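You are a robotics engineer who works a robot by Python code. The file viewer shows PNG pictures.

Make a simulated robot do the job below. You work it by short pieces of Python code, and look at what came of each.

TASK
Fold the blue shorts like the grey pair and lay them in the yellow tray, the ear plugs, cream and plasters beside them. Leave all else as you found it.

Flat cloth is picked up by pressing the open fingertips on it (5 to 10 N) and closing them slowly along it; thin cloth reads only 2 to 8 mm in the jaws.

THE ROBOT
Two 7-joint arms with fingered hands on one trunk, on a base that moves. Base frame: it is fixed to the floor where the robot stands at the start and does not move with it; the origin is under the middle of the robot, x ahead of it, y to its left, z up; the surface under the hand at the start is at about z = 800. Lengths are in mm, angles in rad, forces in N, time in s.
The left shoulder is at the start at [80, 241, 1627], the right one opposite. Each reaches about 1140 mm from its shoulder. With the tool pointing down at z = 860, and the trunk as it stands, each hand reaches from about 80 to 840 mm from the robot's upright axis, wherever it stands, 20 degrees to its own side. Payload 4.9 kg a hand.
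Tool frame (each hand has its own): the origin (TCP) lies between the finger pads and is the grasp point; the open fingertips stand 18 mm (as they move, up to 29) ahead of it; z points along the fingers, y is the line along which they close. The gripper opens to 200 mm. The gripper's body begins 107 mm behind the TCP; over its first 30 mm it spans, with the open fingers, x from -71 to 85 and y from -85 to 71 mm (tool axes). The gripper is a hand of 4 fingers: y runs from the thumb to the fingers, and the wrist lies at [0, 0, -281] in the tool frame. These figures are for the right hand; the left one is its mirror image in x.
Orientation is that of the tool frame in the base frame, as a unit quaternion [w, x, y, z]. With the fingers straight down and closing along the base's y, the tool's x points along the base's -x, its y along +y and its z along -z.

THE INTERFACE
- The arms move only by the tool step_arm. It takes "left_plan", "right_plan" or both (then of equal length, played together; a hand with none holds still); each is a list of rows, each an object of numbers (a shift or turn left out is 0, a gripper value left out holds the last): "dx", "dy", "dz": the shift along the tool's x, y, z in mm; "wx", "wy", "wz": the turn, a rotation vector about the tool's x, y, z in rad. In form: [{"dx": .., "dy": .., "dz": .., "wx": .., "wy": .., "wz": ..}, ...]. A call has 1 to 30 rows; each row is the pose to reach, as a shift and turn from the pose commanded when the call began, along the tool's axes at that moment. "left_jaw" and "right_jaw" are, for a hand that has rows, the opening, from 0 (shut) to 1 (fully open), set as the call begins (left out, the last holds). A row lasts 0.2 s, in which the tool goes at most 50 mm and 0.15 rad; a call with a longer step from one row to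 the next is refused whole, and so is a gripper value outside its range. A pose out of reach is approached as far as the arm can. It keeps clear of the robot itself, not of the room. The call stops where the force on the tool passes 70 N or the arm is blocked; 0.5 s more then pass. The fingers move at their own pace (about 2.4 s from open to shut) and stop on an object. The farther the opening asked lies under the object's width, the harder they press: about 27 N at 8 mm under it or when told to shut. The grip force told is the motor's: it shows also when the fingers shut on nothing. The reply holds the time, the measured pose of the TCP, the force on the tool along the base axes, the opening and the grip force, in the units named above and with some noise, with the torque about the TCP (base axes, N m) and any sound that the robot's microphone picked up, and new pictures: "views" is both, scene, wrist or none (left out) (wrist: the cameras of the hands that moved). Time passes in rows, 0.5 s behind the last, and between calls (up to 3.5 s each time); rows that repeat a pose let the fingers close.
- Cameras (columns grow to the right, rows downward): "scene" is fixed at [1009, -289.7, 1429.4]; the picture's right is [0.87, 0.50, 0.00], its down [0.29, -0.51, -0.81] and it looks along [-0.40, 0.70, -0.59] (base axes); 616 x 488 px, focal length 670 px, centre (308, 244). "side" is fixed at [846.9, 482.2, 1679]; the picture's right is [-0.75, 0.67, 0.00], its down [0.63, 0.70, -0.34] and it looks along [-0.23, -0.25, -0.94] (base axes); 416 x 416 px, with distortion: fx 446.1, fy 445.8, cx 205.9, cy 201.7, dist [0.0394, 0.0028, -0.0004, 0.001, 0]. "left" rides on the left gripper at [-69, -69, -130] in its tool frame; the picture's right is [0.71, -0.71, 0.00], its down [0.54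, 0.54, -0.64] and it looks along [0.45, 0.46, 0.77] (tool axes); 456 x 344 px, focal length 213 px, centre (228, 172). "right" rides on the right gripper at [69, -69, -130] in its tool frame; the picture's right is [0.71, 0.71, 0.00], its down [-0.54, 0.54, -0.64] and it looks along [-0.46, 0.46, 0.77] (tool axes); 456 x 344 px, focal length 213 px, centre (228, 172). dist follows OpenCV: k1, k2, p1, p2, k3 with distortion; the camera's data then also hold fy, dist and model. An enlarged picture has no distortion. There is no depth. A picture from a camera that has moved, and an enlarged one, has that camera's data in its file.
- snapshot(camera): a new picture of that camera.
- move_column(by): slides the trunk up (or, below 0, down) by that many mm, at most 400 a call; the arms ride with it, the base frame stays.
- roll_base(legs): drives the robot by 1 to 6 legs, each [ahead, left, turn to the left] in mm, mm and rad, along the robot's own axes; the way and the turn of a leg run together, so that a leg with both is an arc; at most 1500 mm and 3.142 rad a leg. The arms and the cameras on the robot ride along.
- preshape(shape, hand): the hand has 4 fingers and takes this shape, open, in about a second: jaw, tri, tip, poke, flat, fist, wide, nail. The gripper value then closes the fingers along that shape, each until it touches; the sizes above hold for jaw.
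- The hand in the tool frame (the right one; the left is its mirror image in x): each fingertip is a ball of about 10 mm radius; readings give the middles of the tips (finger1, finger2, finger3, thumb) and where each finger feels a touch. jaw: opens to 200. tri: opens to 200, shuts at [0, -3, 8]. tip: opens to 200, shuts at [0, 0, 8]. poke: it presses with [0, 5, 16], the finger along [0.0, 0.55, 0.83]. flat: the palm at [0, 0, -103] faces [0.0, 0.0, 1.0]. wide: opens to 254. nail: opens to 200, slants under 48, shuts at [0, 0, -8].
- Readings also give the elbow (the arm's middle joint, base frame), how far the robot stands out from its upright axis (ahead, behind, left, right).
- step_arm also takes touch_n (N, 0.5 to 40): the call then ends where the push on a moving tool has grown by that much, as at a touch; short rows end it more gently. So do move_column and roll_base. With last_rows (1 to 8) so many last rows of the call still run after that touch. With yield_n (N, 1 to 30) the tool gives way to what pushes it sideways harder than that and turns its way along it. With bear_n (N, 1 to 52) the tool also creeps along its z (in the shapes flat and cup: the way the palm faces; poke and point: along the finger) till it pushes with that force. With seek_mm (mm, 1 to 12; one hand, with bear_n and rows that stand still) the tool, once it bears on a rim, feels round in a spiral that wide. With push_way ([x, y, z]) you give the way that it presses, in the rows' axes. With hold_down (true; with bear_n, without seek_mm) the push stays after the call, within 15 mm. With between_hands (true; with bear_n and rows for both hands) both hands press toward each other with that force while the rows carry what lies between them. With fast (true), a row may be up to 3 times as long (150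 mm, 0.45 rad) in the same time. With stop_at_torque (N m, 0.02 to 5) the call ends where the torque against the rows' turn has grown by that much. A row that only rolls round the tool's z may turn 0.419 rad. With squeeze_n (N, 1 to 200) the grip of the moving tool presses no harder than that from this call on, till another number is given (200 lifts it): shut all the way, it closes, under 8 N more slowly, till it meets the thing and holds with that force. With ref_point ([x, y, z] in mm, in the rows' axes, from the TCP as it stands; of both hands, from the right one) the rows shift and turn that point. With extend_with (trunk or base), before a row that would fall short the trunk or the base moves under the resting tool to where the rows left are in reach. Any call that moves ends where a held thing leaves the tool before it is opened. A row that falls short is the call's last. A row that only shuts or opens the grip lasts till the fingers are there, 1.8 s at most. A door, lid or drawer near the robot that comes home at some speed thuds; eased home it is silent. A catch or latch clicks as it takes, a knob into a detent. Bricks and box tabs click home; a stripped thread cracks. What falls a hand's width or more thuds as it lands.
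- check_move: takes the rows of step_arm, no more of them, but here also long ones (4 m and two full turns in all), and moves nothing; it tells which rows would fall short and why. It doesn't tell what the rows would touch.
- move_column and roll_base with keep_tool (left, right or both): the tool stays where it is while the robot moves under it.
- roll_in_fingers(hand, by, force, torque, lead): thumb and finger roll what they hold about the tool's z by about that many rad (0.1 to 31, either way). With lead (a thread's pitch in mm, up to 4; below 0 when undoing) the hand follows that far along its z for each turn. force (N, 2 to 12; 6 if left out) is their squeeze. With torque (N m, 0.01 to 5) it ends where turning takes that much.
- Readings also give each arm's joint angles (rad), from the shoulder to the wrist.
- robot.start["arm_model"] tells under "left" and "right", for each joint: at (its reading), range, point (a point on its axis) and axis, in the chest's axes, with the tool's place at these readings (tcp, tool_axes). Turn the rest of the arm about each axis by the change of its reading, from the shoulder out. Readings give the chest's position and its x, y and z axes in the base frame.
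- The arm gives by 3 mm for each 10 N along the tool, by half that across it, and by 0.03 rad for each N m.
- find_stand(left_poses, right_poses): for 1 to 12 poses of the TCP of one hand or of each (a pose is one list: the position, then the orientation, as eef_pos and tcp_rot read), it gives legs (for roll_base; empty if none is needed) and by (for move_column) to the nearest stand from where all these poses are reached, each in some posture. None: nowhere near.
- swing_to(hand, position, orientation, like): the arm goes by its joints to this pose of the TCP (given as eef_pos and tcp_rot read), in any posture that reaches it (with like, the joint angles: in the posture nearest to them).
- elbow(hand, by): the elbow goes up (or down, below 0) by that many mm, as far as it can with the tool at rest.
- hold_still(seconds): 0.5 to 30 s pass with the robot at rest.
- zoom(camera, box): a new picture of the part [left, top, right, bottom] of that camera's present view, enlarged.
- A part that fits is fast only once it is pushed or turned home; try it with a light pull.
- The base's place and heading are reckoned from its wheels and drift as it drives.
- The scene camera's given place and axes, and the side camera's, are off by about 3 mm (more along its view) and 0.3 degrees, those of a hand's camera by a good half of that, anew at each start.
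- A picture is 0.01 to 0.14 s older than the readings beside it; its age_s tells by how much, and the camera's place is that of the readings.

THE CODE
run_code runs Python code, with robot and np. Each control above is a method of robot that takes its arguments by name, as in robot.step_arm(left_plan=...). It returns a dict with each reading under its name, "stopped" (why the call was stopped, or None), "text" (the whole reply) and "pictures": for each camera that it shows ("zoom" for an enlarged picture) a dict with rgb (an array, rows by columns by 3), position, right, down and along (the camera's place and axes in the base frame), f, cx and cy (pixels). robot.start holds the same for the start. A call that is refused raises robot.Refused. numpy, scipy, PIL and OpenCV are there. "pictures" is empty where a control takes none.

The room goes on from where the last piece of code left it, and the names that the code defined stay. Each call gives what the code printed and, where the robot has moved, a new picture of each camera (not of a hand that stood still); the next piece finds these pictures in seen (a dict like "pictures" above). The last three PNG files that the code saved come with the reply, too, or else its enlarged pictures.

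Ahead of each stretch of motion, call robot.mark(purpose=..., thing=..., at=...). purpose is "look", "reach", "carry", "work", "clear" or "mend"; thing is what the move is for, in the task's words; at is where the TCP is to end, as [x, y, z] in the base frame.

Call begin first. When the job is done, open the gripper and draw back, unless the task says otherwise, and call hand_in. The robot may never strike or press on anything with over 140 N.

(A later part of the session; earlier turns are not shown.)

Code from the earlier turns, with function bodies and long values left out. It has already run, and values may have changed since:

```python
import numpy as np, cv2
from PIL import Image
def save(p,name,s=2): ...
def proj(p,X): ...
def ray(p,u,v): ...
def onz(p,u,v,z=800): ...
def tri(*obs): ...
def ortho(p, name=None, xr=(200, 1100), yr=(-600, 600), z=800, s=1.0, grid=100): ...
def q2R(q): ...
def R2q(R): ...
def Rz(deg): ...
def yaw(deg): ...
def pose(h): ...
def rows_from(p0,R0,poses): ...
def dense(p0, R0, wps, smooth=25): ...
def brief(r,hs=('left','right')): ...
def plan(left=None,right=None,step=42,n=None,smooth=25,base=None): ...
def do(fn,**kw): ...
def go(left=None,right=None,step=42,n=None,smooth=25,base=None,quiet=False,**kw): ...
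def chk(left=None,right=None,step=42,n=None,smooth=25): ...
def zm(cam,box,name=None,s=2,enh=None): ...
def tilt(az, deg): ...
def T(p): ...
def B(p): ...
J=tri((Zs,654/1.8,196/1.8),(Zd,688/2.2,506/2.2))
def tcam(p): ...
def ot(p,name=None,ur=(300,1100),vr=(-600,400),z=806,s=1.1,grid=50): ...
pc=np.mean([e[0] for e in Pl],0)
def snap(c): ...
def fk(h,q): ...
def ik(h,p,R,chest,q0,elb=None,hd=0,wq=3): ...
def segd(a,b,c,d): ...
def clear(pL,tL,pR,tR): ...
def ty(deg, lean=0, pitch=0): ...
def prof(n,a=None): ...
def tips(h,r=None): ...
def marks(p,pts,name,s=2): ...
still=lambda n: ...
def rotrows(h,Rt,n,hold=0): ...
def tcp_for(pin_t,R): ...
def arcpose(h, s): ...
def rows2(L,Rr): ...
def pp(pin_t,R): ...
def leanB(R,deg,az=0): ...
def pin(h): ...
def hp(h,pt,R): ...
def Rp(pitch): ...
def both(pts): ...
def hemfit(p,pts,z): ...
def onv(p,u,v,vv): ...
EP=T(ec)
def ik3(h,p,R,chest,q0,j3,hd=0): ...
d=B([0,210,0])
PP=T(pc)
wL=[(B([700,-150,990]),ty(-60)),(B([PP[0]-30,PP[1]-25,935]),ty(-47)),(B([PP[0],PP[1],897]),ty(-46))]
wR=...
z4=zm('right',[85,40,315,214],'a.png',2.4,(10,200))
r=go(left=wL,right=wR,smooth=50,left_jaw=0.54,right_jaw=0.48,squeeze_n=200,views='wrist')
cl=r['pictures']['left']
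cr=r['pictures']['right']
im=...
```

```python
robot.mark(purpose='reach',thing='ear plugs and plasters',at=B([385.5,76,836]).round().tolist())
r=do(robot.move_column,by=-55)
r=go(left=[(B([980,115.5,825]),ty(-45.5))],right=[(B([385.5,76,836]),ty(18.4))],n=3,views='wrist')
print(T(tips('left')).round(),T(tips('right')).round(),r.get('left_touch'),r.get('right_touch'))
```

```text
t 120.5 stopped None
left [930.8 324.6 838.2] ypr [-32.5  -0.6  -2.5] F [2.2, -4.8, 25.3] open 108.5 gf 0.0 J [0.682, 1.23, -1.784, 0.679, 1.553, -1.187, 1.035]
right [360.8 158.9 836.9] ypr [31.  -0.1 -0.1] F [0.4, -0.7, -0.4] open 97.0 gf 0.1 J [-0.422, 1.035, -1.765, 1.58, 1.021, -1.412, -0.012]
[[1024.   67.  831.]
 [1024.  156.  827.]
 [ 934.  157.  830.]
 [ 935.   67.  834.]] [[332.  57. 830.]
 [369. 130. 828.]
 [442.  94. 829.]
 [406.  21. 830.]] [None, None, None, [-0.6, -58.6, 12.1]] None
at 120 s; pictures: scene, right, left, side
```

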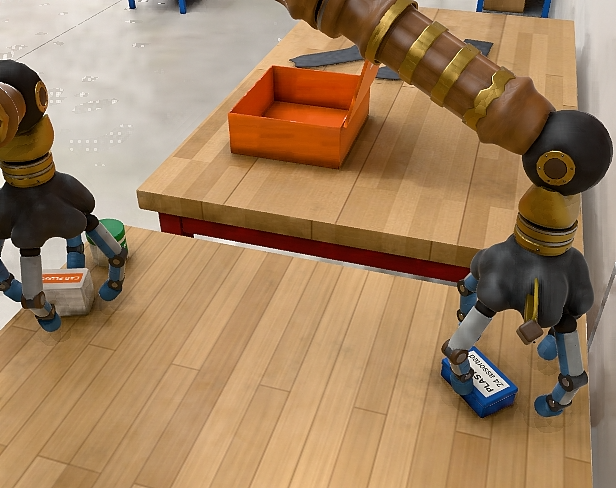

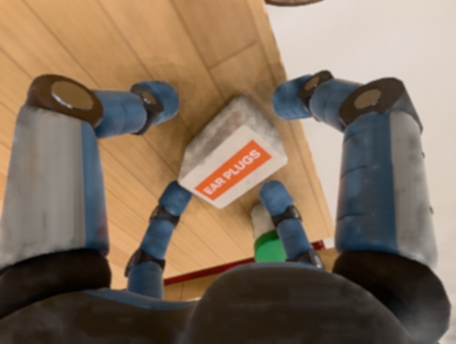

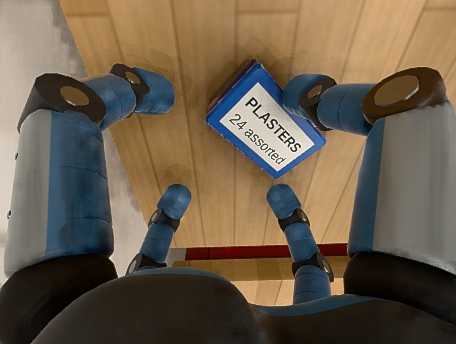

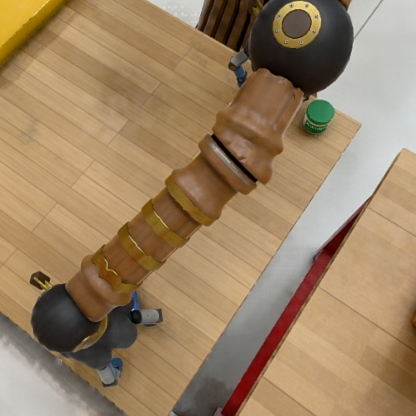

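```python
print(r['text'])
zl=zm('left',[170,30,370,200],'a.png',2.2);zc=zm('scene',[420,310,600,440],'b.png',1.8)
```

```text
time: 120.5
left_eef_pos: [930.8, 324.6, 838.2]
left_tcp_rot: [-0.001, 0.28, 0.96, -0.022]
left_force: [2.2, -4.8, 25.3]
left_ft_torque: [-1.39, 0.81, 0.24]
left_opening: 108.5
left_grasp_force: 0.0
left_shape: jaw
left_fingertips: [[-62.8, 0.2, 7.6], [0.3, 62.9, 8.4], [63.5, -0.4, 7.7], [-0.6, -62.7, 6.5]]
left_touch: [-, -, -, [-0.6, -58.6, 12.1]]
left_joint angles: [0.682, 1.23, -1.784, 0.679, 1.553, -1.187, 1.035]
left_elbow: [550.0, 310.6, 1280.8]
right_eef_pos: [360.8, 158.9, 836.9]
right_tcp_rot: [0.001, -0.267, 0.964, -0.001]
right_force: [0.4, -0.7, -0.4]
right_ft_torque: [0.0, 0.03, 0.0]
right_opening: 97.0
right_grasp_force: 0.1
right_shape: jaw
right_fingertips: [[57.7, -0.7, 7.3], [0.4, 57.1, 8.9], [-57.9, 0.0, 7.8], [-0.4, -58.1, 7.3]]
right_joint angles: [-0.422, 1.035, -1.765, 1.58, 1.021, -1.412, -0.012]
right_elbow: [528.5, -211.1, 1204.7]
left joints allow a turn about the tool's z of: [4.014, -1.92]
right joints allow a turn about the tool's z of: [3.491, -3.142]
trunk travel left (down, up): [-457.0, 383.0]
robot x, y, heading: [119.1, -158.9, 0.001]
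stands out: [905.0, 300.0, 583.0, 342.0]
chest position: [122.5, -159.9, 1438.8]
chest axes: [[1.0, -0.0026, -0.0024], [0.0026, 1.0, -0.0014], [0.0024, 0.0014, 1.0]]
at 120 s; pictures: a.png, b.png
```

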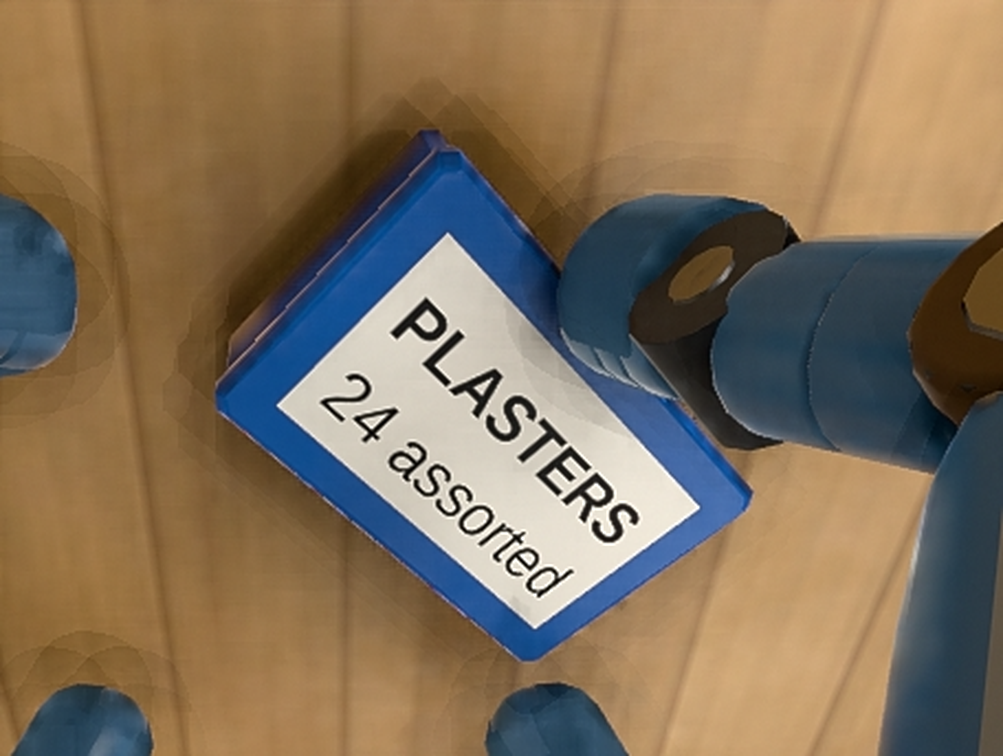

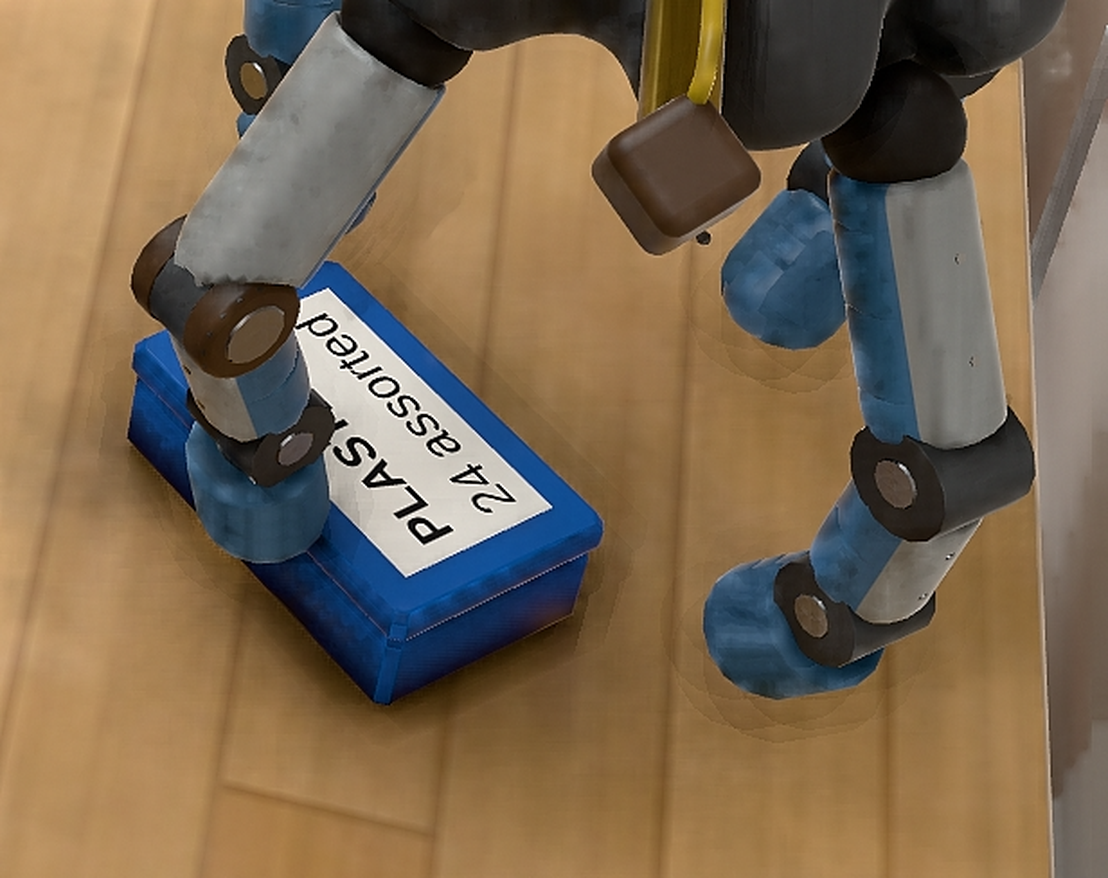

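```python
cs=[T(onz(zl,u/2.2,v/2.2,831)) for u,v in[(447,233),(277,406),(537,628),(699,508)]]
print(np.round(cs),tri((zl,447/2.2,233/2.2),(zc,407/1.8,577/1.8)))
pc2=np.mean(cs,0);dd=(cs[0]+cs[1]-cs[2]-cs[3]);az=np.degrees(np.arctan2(dd[1],dd[0]));print(pc2,az)
robot.mark(purpose='mend',thing='plasters, shifted under the thumb',at=B([pc2[0],pc2[1],825]).round().tolist())
cmd={'left':(B([980,115.5,825]),ty(-45.5))}
r=go(left=[(B([978,114,850]),ty(-45.5)),(B([pc2[0],pc2[1],853]),ty(az))],base=cmd,n=6,smooth=5,views='wrist')
cl=r['pictures']['left'];print(T(r['left_eef_pos']),T(tips('left')).round(),r.get('left_touch'))
ot(cl,'a.png',ur=(870,1030),vr=(20,190),z=831,s=4,grid=10);
```

```text
[[960.  57. 831.]
 [985.  82. 831.]
 [937. 128. 831.]
 [913. 102. 831.]] (array([925.1, 266.3, 831.2]), [0.9, 0.9])
[948.85187365  92.25520877 831.        ] -43.86838630245477
t 122.8 stopped None
left [904.4 299.4 851.8] ypr [-31.   -0.2   0.1] F [-0.2, 0.0, 0.8] open 108.1 gf 0.2 J [0.808, 1.281, -1.862, 1.018, 1.457, -1.169, 1.309]
[948.09539513  93.24613524 851.8       ] [[994.  50. 844.]
 [991. 139. 843.]
 [902. 137. 844.]
 [904.  46. 843.]] None
at 123 s; pictures: scene, left, side, a.png
```

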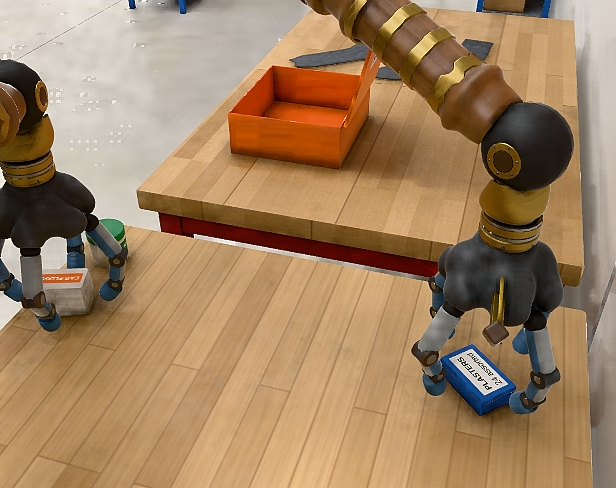

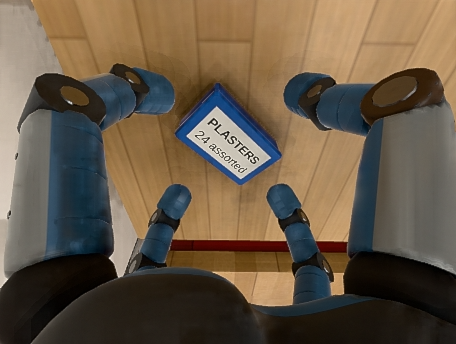

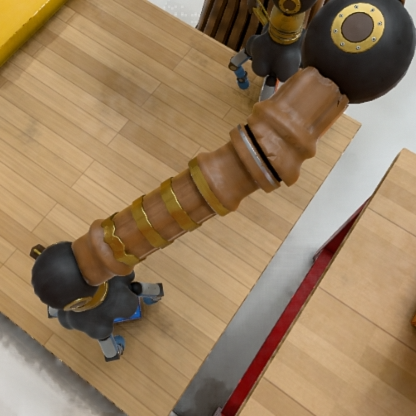

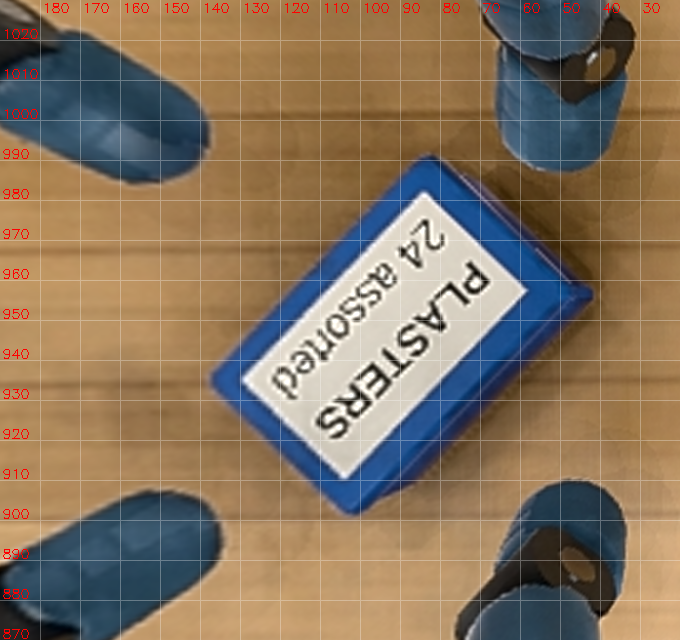

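```python
robot.mark(purpose='reach',thing='plasters',at=B([947,94,825]).round().tolist())
r=go(left=[(B([947,94,825]),ty(-45))],n=5,touch_n=5)
print(r.get('left_touch'))
if r['stopped'] is None and abs(r['left_eef_pos'][2]-825)<4:
    robot.mark(purpose='reach',thing='ear plugs and plasters',at=B([385.5,76,836]).round().tolist())
    r=do(robot.step_arm,left_plan=still(6),right_plan=still(6),left_jaw=0,right_jaw=0,squeeze_n=14,views='wrist');brief(r)
    for h in('left','right'): print(r.get(h+'_touch'),r[h+'_fingertips'])
```

```text
t 124.3 stopped None
left [904.4 299.4 824.8] ypr [-32.5  -0.1  -0.2] F [-0.5, -0.4, -0.2] open 108.1 gf 0.1 J [0.78, 1.237, -1.854, 0.944, 1.45, -1.15, 1.243]
None
t 128.3 stopped None
left [904.2 299.7 824.9] ypr [-32.5  -0.2  -0.2] F [-0.1, 0.9, -0.1] open 58.1 gf 13.9 J [0.782, 1.239, -1.854, 0.946, 1.449, -1.15, 1.244]
right [360.9 159.2 836.6] ypr [31.  -0.1 -0.1] F [-1.2, 0.5, -0.1] open 52.3 gf 14.1 J [-0.419, 1.035, -1.766, 1.588, 1.018, -1.414, -0.007]
[[-40.3, 0.1, 5.8], [0.7, 26.8, 4.7], [39.4, 0.2, 6.5], [-0.1, -24.2, 4.7]] [[-47.4, -0.1, 6.7], [0.7, 32.9, 7.0], [47.4, -0.7, 7.4], [-0.2, -30.5, 6.9]]
[[35.6, -0.4, 6.9], [0.9, 23.3, 7.0], [-34.3, 0.4, 6.3], [-0.5, -20.9, 7.8]] [[43.1, -0.4, 7.5], [0.8, 30.0, 6.4], [-40.7, -0.6, 7.0], [0.9, -28.1, 6.3]]
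at 128 s; pictures: scene, right, left, side
```

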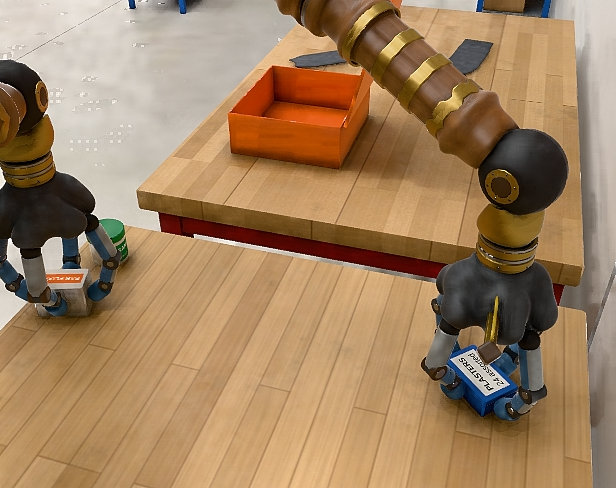

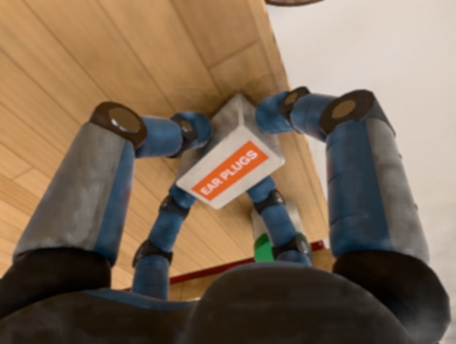

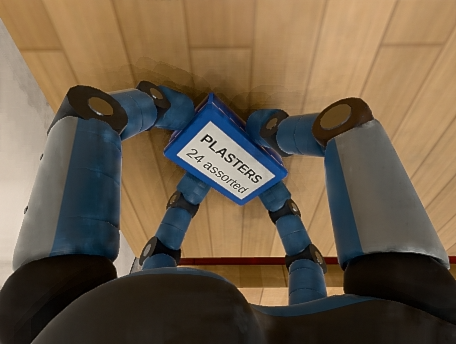

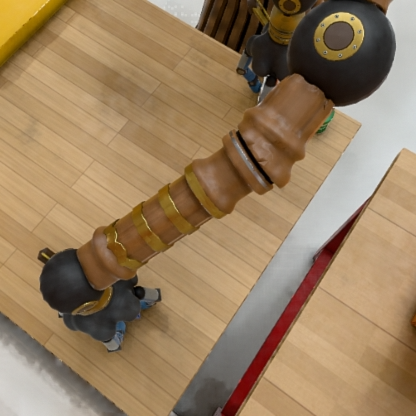

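```python
wR=[(B([388,74,885]),ty(18.4)),(B([440,-20,925]),ty(0)),(B([520,-330,930]),ty(-55)),(B([535,-560,915]),ty(-90)),(B([535,-560,885]),ty(-90))]
wL=[(B([945,93,870]),ty(-45)),(B([870,40,915]),ty(-52))]
c=chk(left=wL,right=wR,smooth=35,step=38)
if 'every row is in reach' in c['text']:
    robot.mark(purpose='carry',thing='ear plugs to the yellow tray',at=B([535,-560,843]).round().tolist())
    r=go(left=wL,right=wR,smooth=35,step=38,views='wrist')
    cr=r['pictures']['right'];print(r.get('right_touch'),r.get('left_touch'),T(r['right_eef_pos']))
    im=np.concatenate([ot(cr,None,ur=(380,760),vr=(-760,-430),z=822,s=2,grid=20),ot(cr,None,ur=(380,760),vr=(-760,-430),z=840,s=2,grid=20)],1);Image.fromarray(im).save('a.png')
```

```text
every row is in reach
left fingertips at the last pose, as now bent (base frame): [[875.0, 200.0, 909.0], [860.0, 255.0, 909.0], [803.0, 259.0, 909.0], [819.0, 206.0, 909.0]]
right fingertips at the last pose, as now bent (base frame): [[637.0, -386.0, 875.0], [676.0, -421.0, 875.0], [656.0, -468.0, 875.0], [619.0, -434.0, 875.0]]
t 134.0 stopped None
left [839.7 229.1 917.6] ypr [-39.2   0.5   0.3] F [0.3, -0.3, -0.5] open 58.5 gf 14.5 J [0.935, 1.393, -1.904, 1.471, 1.407, -1.229, 1.484]
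right [ 645.3 -428.2  879.4] ypr [-77.1  -0.   -0.4] F [-0.3, 0.2, -0.8] open 51.3 gf 14.3 J [1.175, 1.089, -1.939, 2.033, 0.983, -1.494, 0.745]
[[34.7, 0.1, 6.5], [-0.5, 24.1, 6.4], [-33.7, 0.0, 6.4], [-0.3, -21.4, 6.8]] [[-39.6, 0.1, 5.2], [-0.1, 27.3, 4.4], [39.5, 0.1, 6.1], [0.2, -23.7, 5.5]] [ 535.3742965  -559.59064739  879.4       ]
at 134 s; pictures: scene, right, left, side, a.png
```

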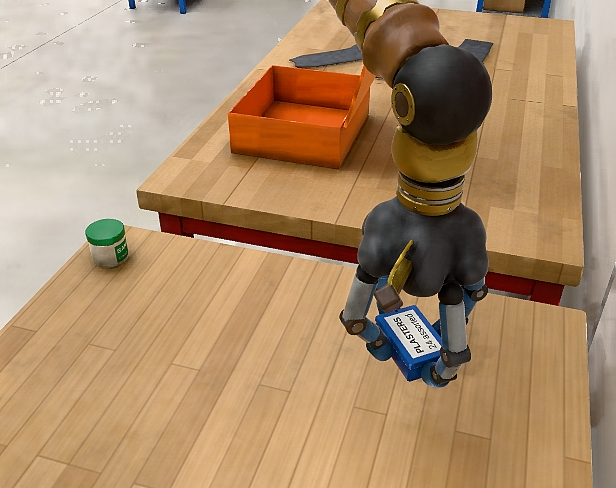

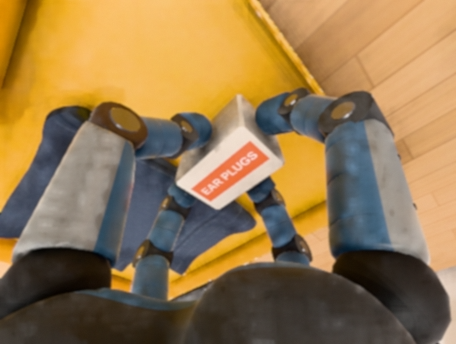

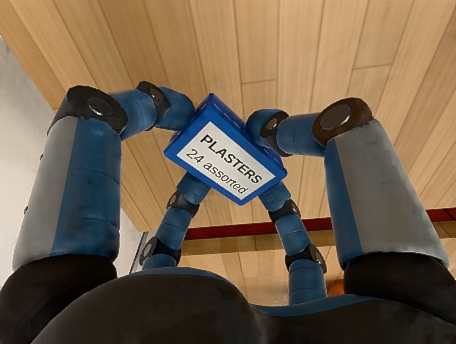

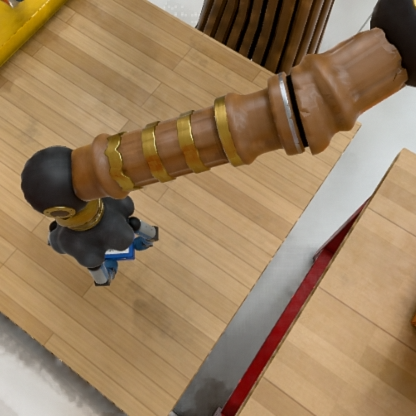

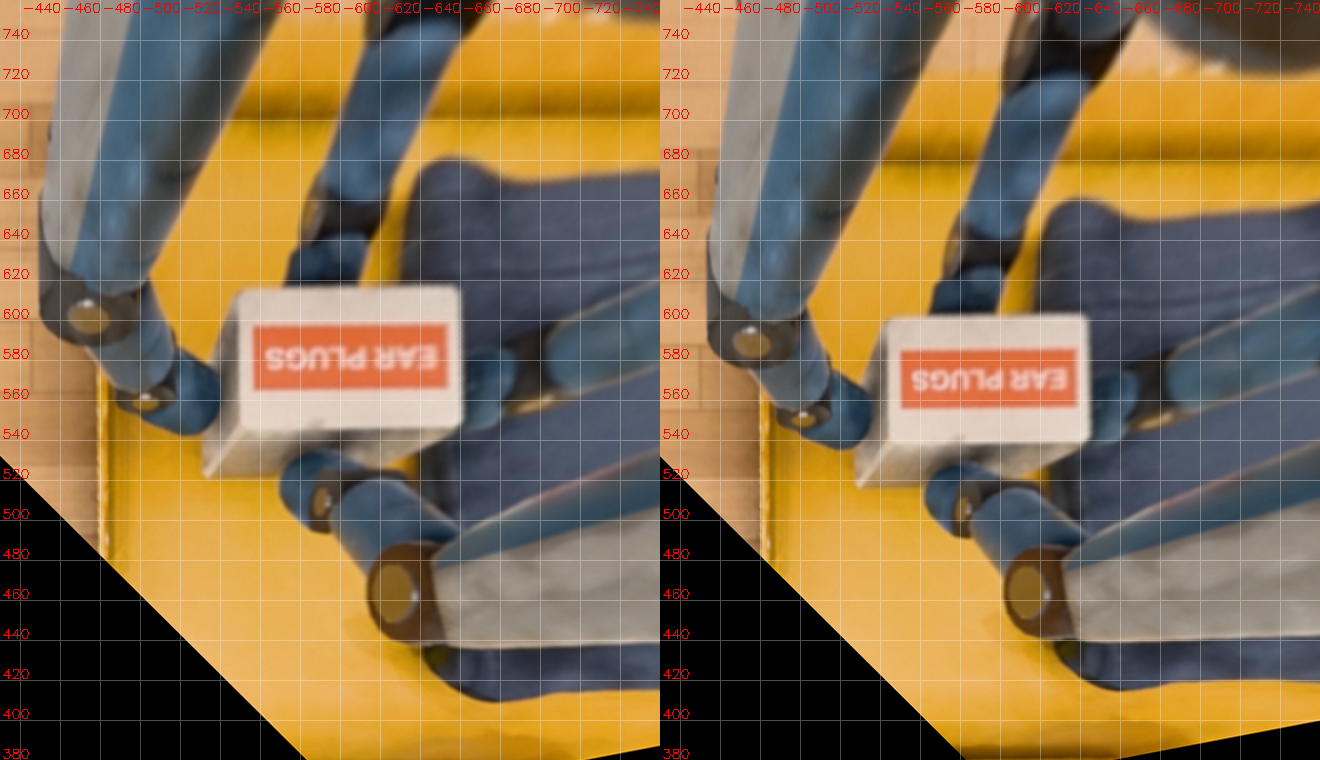

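```python
r=go(right=[(B([535,-560,836]),ty(-90))],n=9,touch_n=3)
print(T(r['right_eef_pos']),r.get('right_touch'))
```

```text
t 136.3 stopped None
right [ 645.4 -427.9  838.3] ypr [-76.9   0.3  -0.1] F [-0.1, 0.4, -0.5] open 51.6 gf 13.9 J [1.18, 1.045, -1.99, 1.967, 0.923, -1.435, 0.717]
[ 535.53780382 -559.31997164  838.3       ] [[35.1, 0.9, 7.7], [0.4, 23.7, 6.6], [-34.5, 0.2, 7.1], [-0.2, -22.1, 7.2]]
at 136 s; pictures: scene, right, side
```

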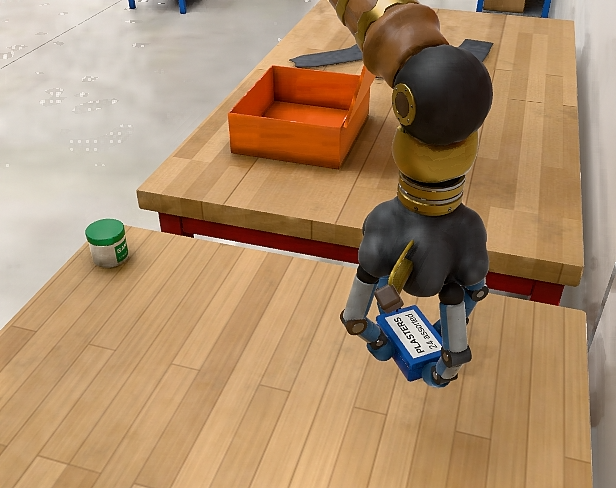

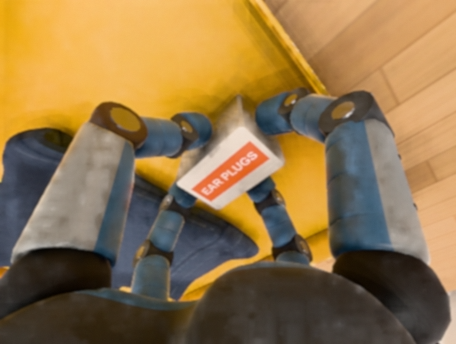

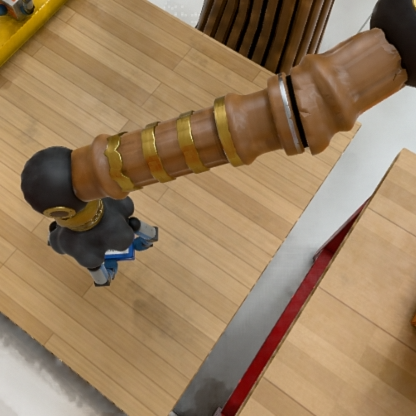

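```python
r=do(robot.step_arm,right_plan=[{'dz':2},{'dz':4},{'dz':6},{'dz':7}],touch_n=2.5);brief(r,['right'])
```

```text
t 137.3 stopped stopped in row 2 (right hand): the force on the tool changed by as much as was asked; the commanded pose now lies on the row's line, as far along as the tool got
right [ 645.7 -428.3  837.9] ypr [-77.1   0.2   0. ] F [-0.1, 0.1, -0.3] open 51.6 gf 14.1 J [1.18, 1.044, -1.99, 1.967, 0.922, -1.435, 0.717]
at 137 s; pictures: scene, side
```

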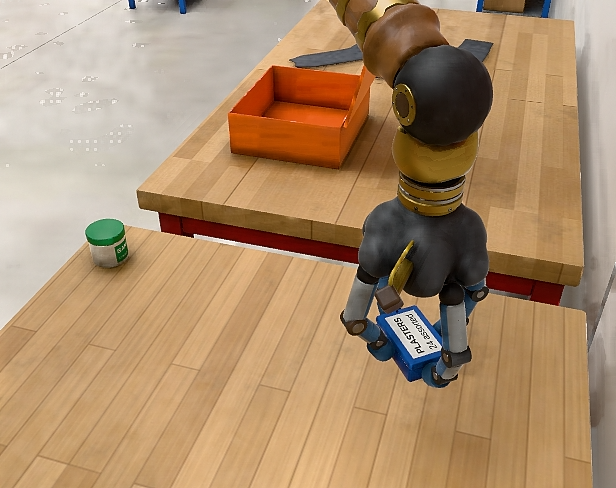

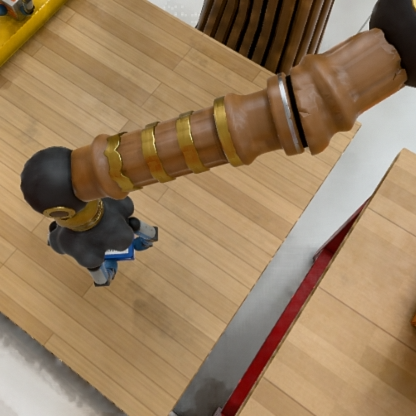

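```python
p0,R0=pose('right')
robot.mark(purpose='clear',thing='ear plugs',at=(p0+[0,0,75]).round().tolist())
Rs=[(p0,R0)]*3+[(p0+[0,0,z],R0) for z in(8,26,52,75)]
r=do(robot.step_arm,**rows2(None,Rs),right_jaw=0.43,views='wrist');brief(r,['right']);print(r.get('right_touch'))
Vear=r['pictures']['right']
JP=T(J[0])
wR=[(B([520,-330,940]),ty(-50)),(B([450,40,940]),ty(15)),(B([387,191,930]),ty(30)),(B([387,191,905]),ty(30))]
c=chk(right=wR,smooth=40)
if 'every row is in reach' in c['text']:
    robot.mark(purpose='reach',thing='cream',at=B([387,191,838]).round().tolist())
    r=go(right=wR,smooth=40,right_jaw=0.45,views='wrist')
    cr=r['pictures']['right'];print(T(r['right_eef_pos']),T(r['left_elbow']))
    ot(cr,'a.png',ur=(320,460),vr=(120,270),z=859,s=4,grid=10);save(Vear,'b.png',2)
```

```text
t 140.2 stopped None
right [ 649.5 -429.8  913.1] ypr [-77.1   0.2   0. ] F [-0.4, 0.1, -1.2] open 85.8 gf 0.1 J [1.182, 1.103, -1.883, 2.077, 1.014, -1.545, 0.749]
None
every row is in reach
right fingertips at the last pose, as now bent (base frame): [[295.0, 238.0, 896.0], [299.0, 312.0, 896.0], [373.0, 309.0, 896.0], [369.0, 235.0, 896.0]]
t 145.8 stopped None
right [336.  274.6 904.5] ypr [42.7  0.2 -0.2] F [0.8, 0.4, 0.2] open 90.0 gf 0.1 J [-0.698, 1.155, -1.611, 1.319, 1.171, -1.438, -0.264]
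[388.14937448 194.0134611  904.5       ] [ 568.75477194  288.11016886 1346.5       ]
at 146 s; pictures: scene, right, side, a.png, b.png
```

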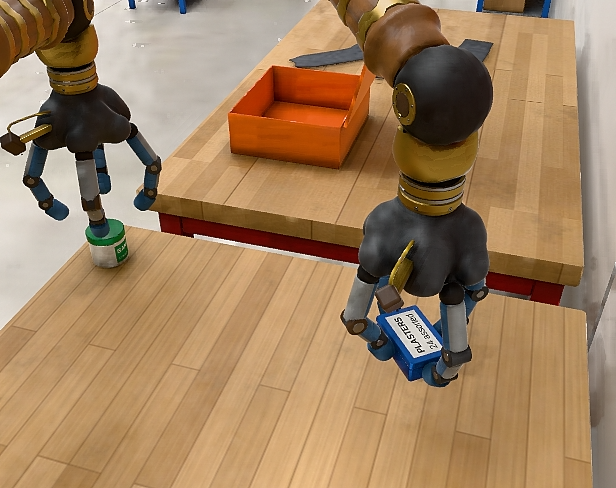

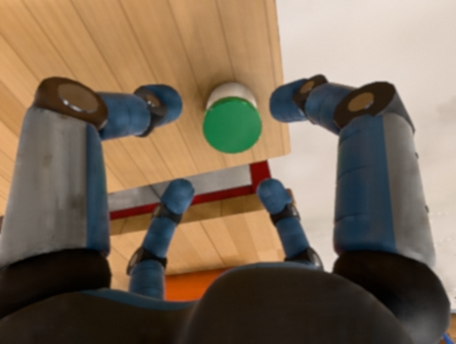

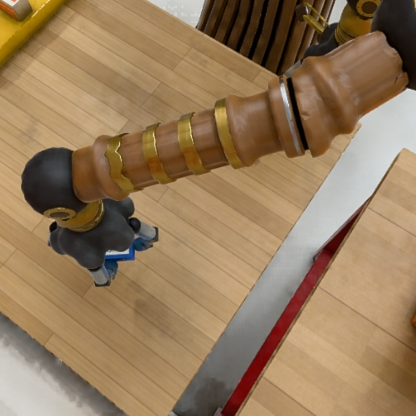

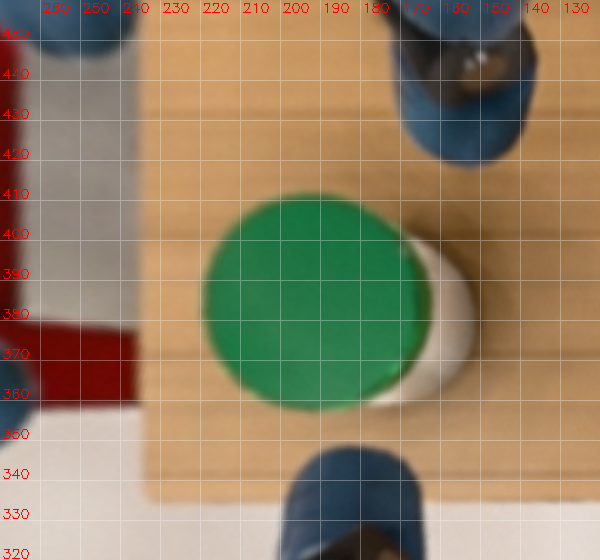

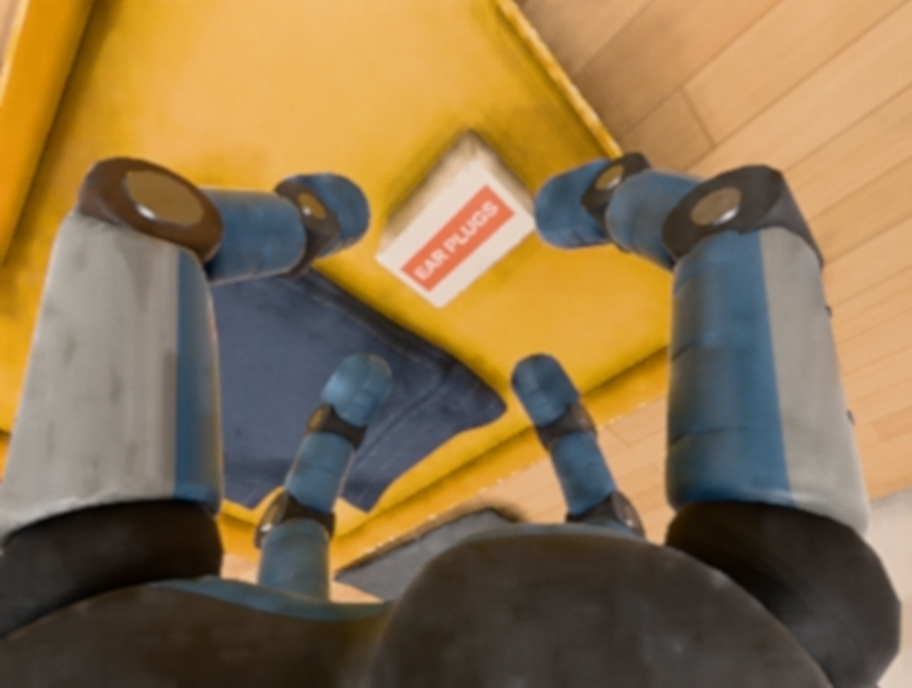

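```python
robot.mark(purpose='reach',thing='cream',at=B([385,191.5,836]).round().tolist())
r=go(right=[(B([385,191.5,880]),ty(30)),(B([385,191.5,836]),ty(30))],n=6,smooth=5)
print(r.get('right_touch'))
if r['right_force'][2]<3 and r.get('right_touch') is None:
    r=do(robot.step_arm,right_plan=still(4),right_jaw=0,squeeze_n=16,views='wrist');brief(r,['right']);print(r.get('right_touch'),r['right_fingertips'])
```

```text
t 147.5 stopped None
right [333.1 270.1 834.8] ypr [42.7 -0.3  0.1] F [1.0, -0.2, 0.2] open 90.0 gf 0.2 J [-0.726, 1.082, -1.646, 1.222, 1.117, -1.342, -0.3]
None
t 150.6 stopped None
right [333.3 270.3 834.7] ypr [42.7 -0.3  0.1] F [-0.5, -0.1, 1.0] open 47.6 gf 16.3 J [-0.726, 1.082, -1.646, 1.222, 1.117, -1.342, -0.298]
[[25.2, -0.3, 6.2], [-1.8, 28.6, 7.9], [-25.5, -1.2, 7.9], [0.1, -23.6, 6.3]] [[33.5, -0.2, 7.1], [0.1, 35.4, 7.3], [-32.3, -0.6, 8.5], [-0.3, -30.9, 7.8]]
at 151 s; pictures: scene, right, side
```

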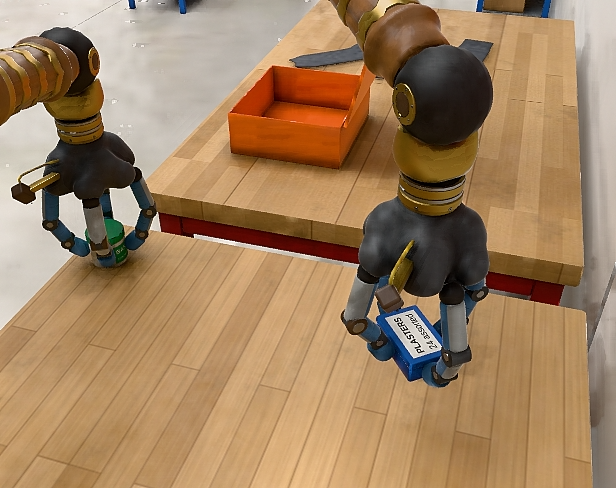

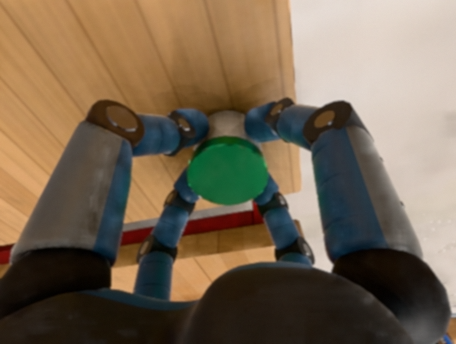

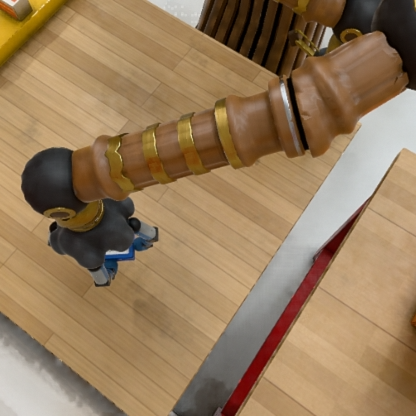

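```python
wR=[(B([387,189,885]),ty(30)),(B([440,80,925]),ty(20)),(B([490,-300,930]),ty(-20)),(B([440,-558,915]),ty(-45)),(B([440,-558,860]),ty(-45))]
c=chk(right=wR,smooth=30,step=38)
if 'every row is in reach' in c['text']:
    robot.mark(purpose='carry',thing='cream to the yellow tray',at=B([440,-558,837]).round().tolist())
    r=go(right=wR,smooth=30,step=38,views='wrist');print(T(r['right_eef_pos']),r.get('right_touch'))
    if r['stopped'] is None and r['right_force'][2]<3:
        r=go(right=[(B([440,-558,830]),ty(-45))],n=8,touch_n=3,views='wrist');print(r.get('right_touch'))
```

```text
every row is in reach
right fingertips at the last pose, as now bent (base frame): [[520.0, -430.0, 854.0], [567.0, -418.0, 854.0], [576.0, -466.0, 853.0], [532.0, -474.0, 853.0]]
t 157.1 stopped None
right [ 548.2 -449.1  862.5] ypr [-32.2  -0.2  -0.3] F [0.6, 0.6, -1.6] open 48.0 gf 15.7 J [1.26, 1.264, -2.218, 2.22, 0.906, -1.293, 0.152]
[ 436.05510662 -558.63225291  862.5       ] [[26.2, -0.6, 6.5], [-1.0, 29.0, 7.5], [-27.8, -1.9, 7.0], [0.0, -23.4, 7.4]]
t 159.1 stopped stopped in row 7 (right hand): the force on the tool changed by as much as was asked; the commanded pose now lies on the row's line, as far along as the tool got
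right [ 550.6 -447.7  837.2] ypr [-32.8   0.2   0.2] F [0.3, 0.7, -0.4] open 48.4 gf 15.9 J [1.26, 1.234, -2.244, 2.169, 0.883, -1.262, 0.138]
[[26.1, -0.1, 7.1], [0.1, 29.8, 7.4], [-27.5, -0.9, 6.9], [0.3, -22.6, 6.7]]
at 159 s; pictures: scene, right, side
```

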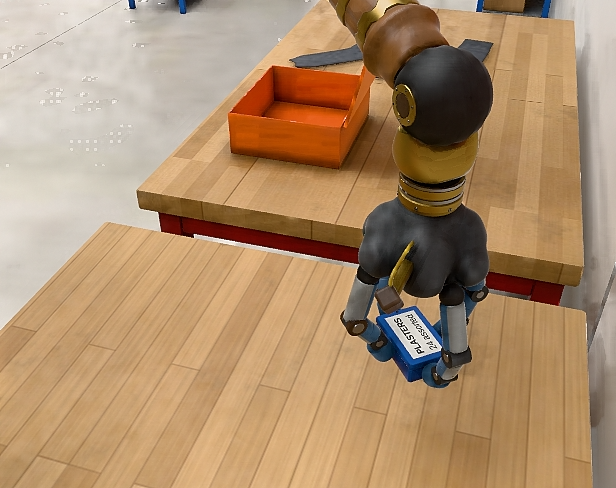

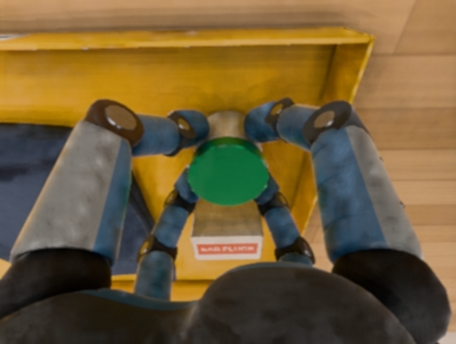

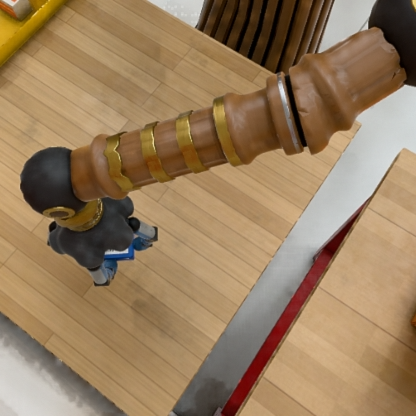

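```python
p0,R0=pose('right')
robot.mark(purpose='clear',thing='cream',at=(p0+[0,0,80]).round().tolist())
Rs=[(p0,R0)]*3+[(p0+[0,0,z],R0) for z in(8,26,54,80)]
r=do(robot.step_arm,**rows2(None,Rs),right_jaw=0.39);brief(r,['right']);print(r.get('right_touch'))
wR=[(B([430,-640,965]),ty(-40)),(B([420,-880,1030]),ty(-15))]
wL=[(B([730,-300,930]),ty(-50)),(B([643,-558,915]),ty(-48)),(B([643,-558,868]),ty(-48))]
c=chk(left=wL,right=wR,smooth=30,step=38)
if 'every row is in reach' in c['text']:
    robot.mark(purpose='carry',thing='plasters to the yellow tray',at=B([643,-558,827]).round().tolist())
    r=go(left=wL,right=wR,smooth=30,step=38,views='wrist');print(T(r['left_eef_pos']),T(tips('left')).round(),r.get('left_touch'))
    cl=r['pictures']['left']
    ot(cl,'a.png',ur=(460,780),vr=(-720,-420),z=840,s=2.5,grid=20);
```

```text
t 161.9 stopped None
right [ 549.3 -445.1  918.5] ypr [-32.8   0.2   0.2] F [0.8, -1.3, -0.4] open 77.9 gf 0.2 J [1.267, 1.318, -2.124, 2.307, 1.0, -1.354, 0.171]
None
every row is in reach
left fingertips at the last pose, as now bent (base frame): [[788.0, -429.0, 861.0], [769.0, -375.0, 861.0], [711.0, -375.0, 860.0], [732.0, -427.0, 861.0]]
right fingertips at the last pose, as now bent (base frame): [[558.0, -766.0, 1021.0], [607.0, -719.0, 1021.0], [655.0, -769.0, 1021.0], [604.0, -817.0, 1021.0]]
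t 167.4 stopped None
left [ 750.8 -402.9  868.6] ypr [-35.7   0.    0. ] F [-0.5, 0.0, 0.1] open 57.6 gf 14.5 J [-0.173, 1.216, -1.719, 1.063, 1.318, -1.272, 2.25]
right [ 607.8 -768.  1030.5] ypr [-2.2  0.1 -0. ] F [-0.3, 0.3, 0.2] open 77.9 gf 0.1 J [1.587, 1.674, -1.948, 1.934, 1.529, -1.182, -1.197]
[ 643.85529986 -558.10339798  868.6       ] [[ 675. -594.  862.]
 [ 668. -536.  862.]
 [ 612. -523.  861.]
 [ 621. -578.  862.]] [[-41.4, -0.1, 6.5], [0.8, 26.7, 6.7], [40.4, 0.5, 5.9], [-0.3, -24.4, 6.3]]
at 167 s; pictures: scene, right, left, side, a.png
```

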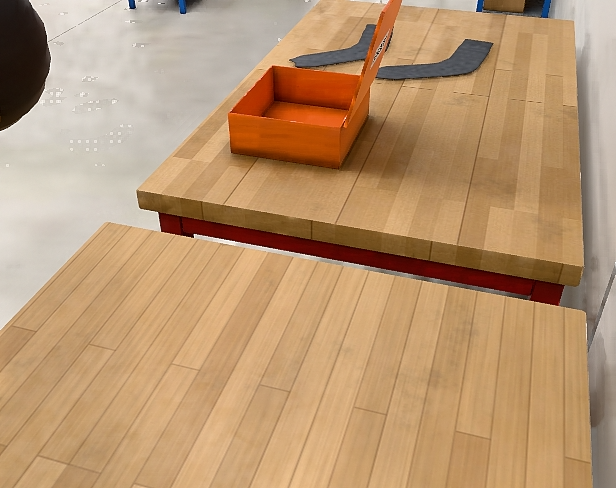

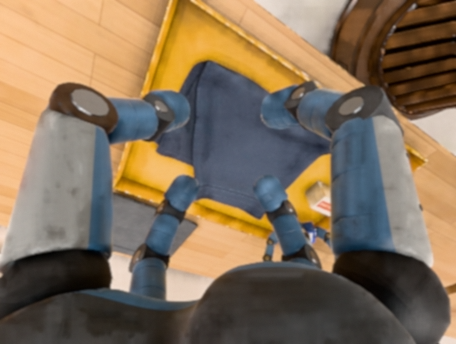

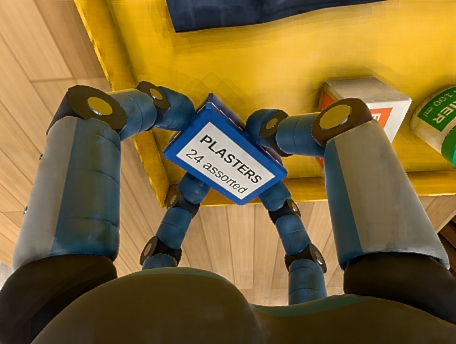

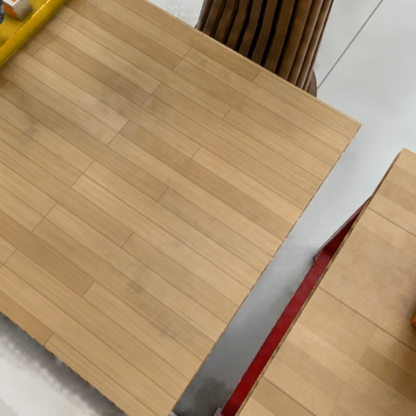

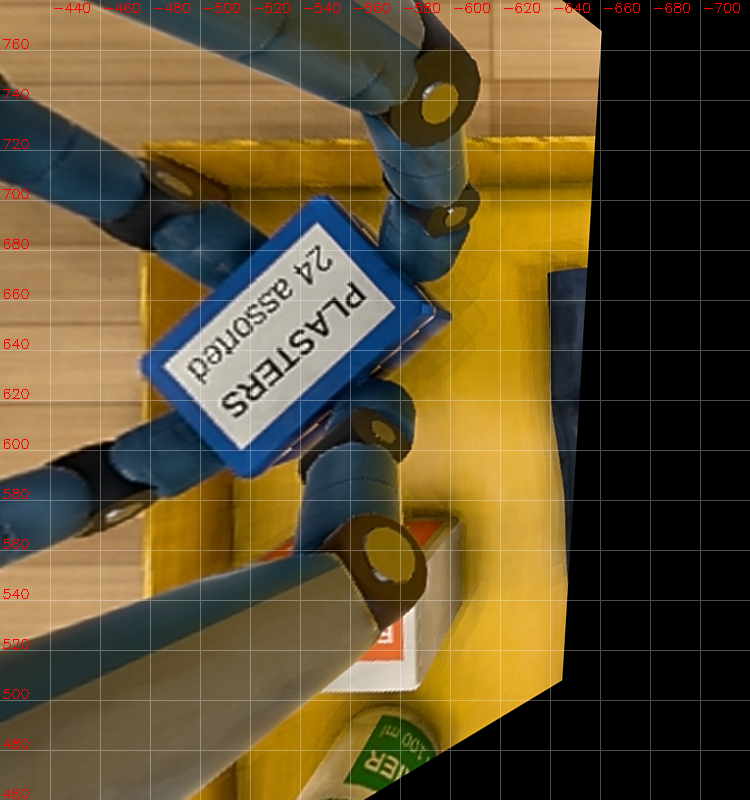

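```python
r=go(left=[(B([643,-559,821]),ty(-48))],n=10,touch_n=3,views='wrist');print(T(r['left_eef_pos']),r.get('left_touch'))
```

```text
t 170.1 stopped stopped in row 10 (left hand): the force on the tool changed by as much as was asked; the commanded pose now lies on the row's line, as far along as the tool got
left [ 749.1 -402.2  825.9] ypr [-35.3   0.3   0. ] F [0.4, -0.3, -0.8] open 57.3 gf 13.7 J [-0.206, 1.173, -1.733, 0.977, 1.312, -1.222, 2.222]
[ 642.35078348 -557.04678526  825.9       ] [[-40.5, -0.2, 5.8], [-0.6, 27.1, 6.0], [39.9, -0.3, 5.7], [0.2, -24.0, 6.1]]
at 170 s; pictures: scene, left, side
```

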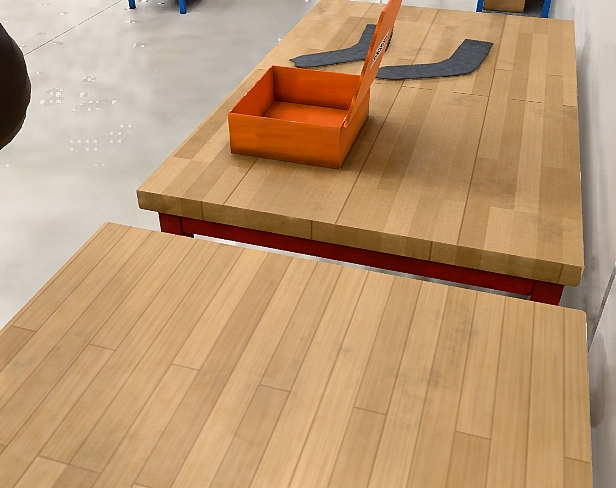

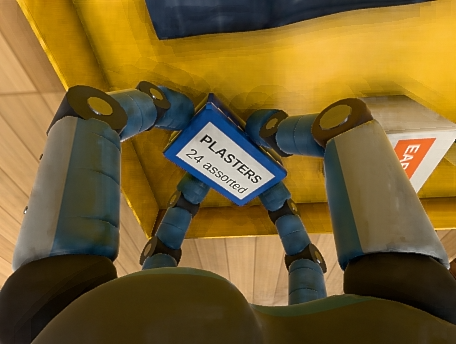

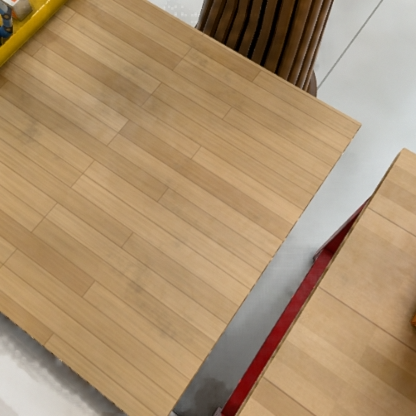

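```python
p0,R0=pose('left')
robot.mark(purpose='clear',thing='plasters',at=B([560,-560,1080]).round().tolist())
Ls=[(p0,R0)]*3+[(p0+[0,0,z],R0) for z in(8,26,54,85)]
r=do(robot.step_arm,**rows2(Ls,None),left_jaw=0.47);brief(r,['left']);print(r.get('left_touch'))
wL=[(B([560,-560,1080]),ty(-48))];wR=[(B([400,-860,1090]),ty(-40))]
c=chk(left=wL,right=wR)
if 'every row is in reach' in c['text']:
    r=go(left=wL,right=wR,left_jaw=1,right_jaw=1,squeeze_n=200,views='wrist')
    cl=r['pictures']['left'];cr=r['pictures']['right']
    zl=zm('left',[100,0,360,196],'a.png',2.4);zr=zm('right',[90,10,380,229],'b.png',2.4)
    ot(zr,'c.png',ur=(330,1100),vr=(-1080,-440),z=820,s=1.3)
```

```text
t 173.4 stopped None
left [ 747.5 -403.   911.5] ypr [-35.2  -0.1   0.1] F [-0.7, 0.4, -0.4] open 94.6 gf 0.1 J [-0.136, 1.265, -1.698, 1.162, 1.33, -1.333, 2.304]
None
every row is in reach
left fingertips at the last pose, as now bent (base frame): [[718.0, -456.0, 1071.0], [704.0, -376.0, 1071.0], [624.0, -390.0, 1071.0], [639.0, -469.0, 1072.0]]
right fingertips at the last pose, as now bent (base frame): [[537.0, -729.0, 1082.0], [602.0, -708.0, 1082.0], [623.0, -774.0, 1082.0], [557.0, -795.0, 1082.0]]
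t 175.1 stopped None
left [ 671.7 -423.1 1080.9] ypr [-35.2   0.    0. ] F [0.3, 0.2, 0.5] open 198.7 gf 0.0 J [-0.098, 1.438, -1.59, 1.494, 1.438, -1.538, 2.553]
right [ 578.4 -750.7 1091. ] ypr [-27.4  -0.1  -0.3] F [1.1, 0.4, 1.6] open 197.7 gf 0.0 J [1.663, 1.761, -1.862, 2.065, 1.597, -1.225, -0.726]
at 175 s; pictures: scene, right, left, side, a.png, b.png, c.png
```

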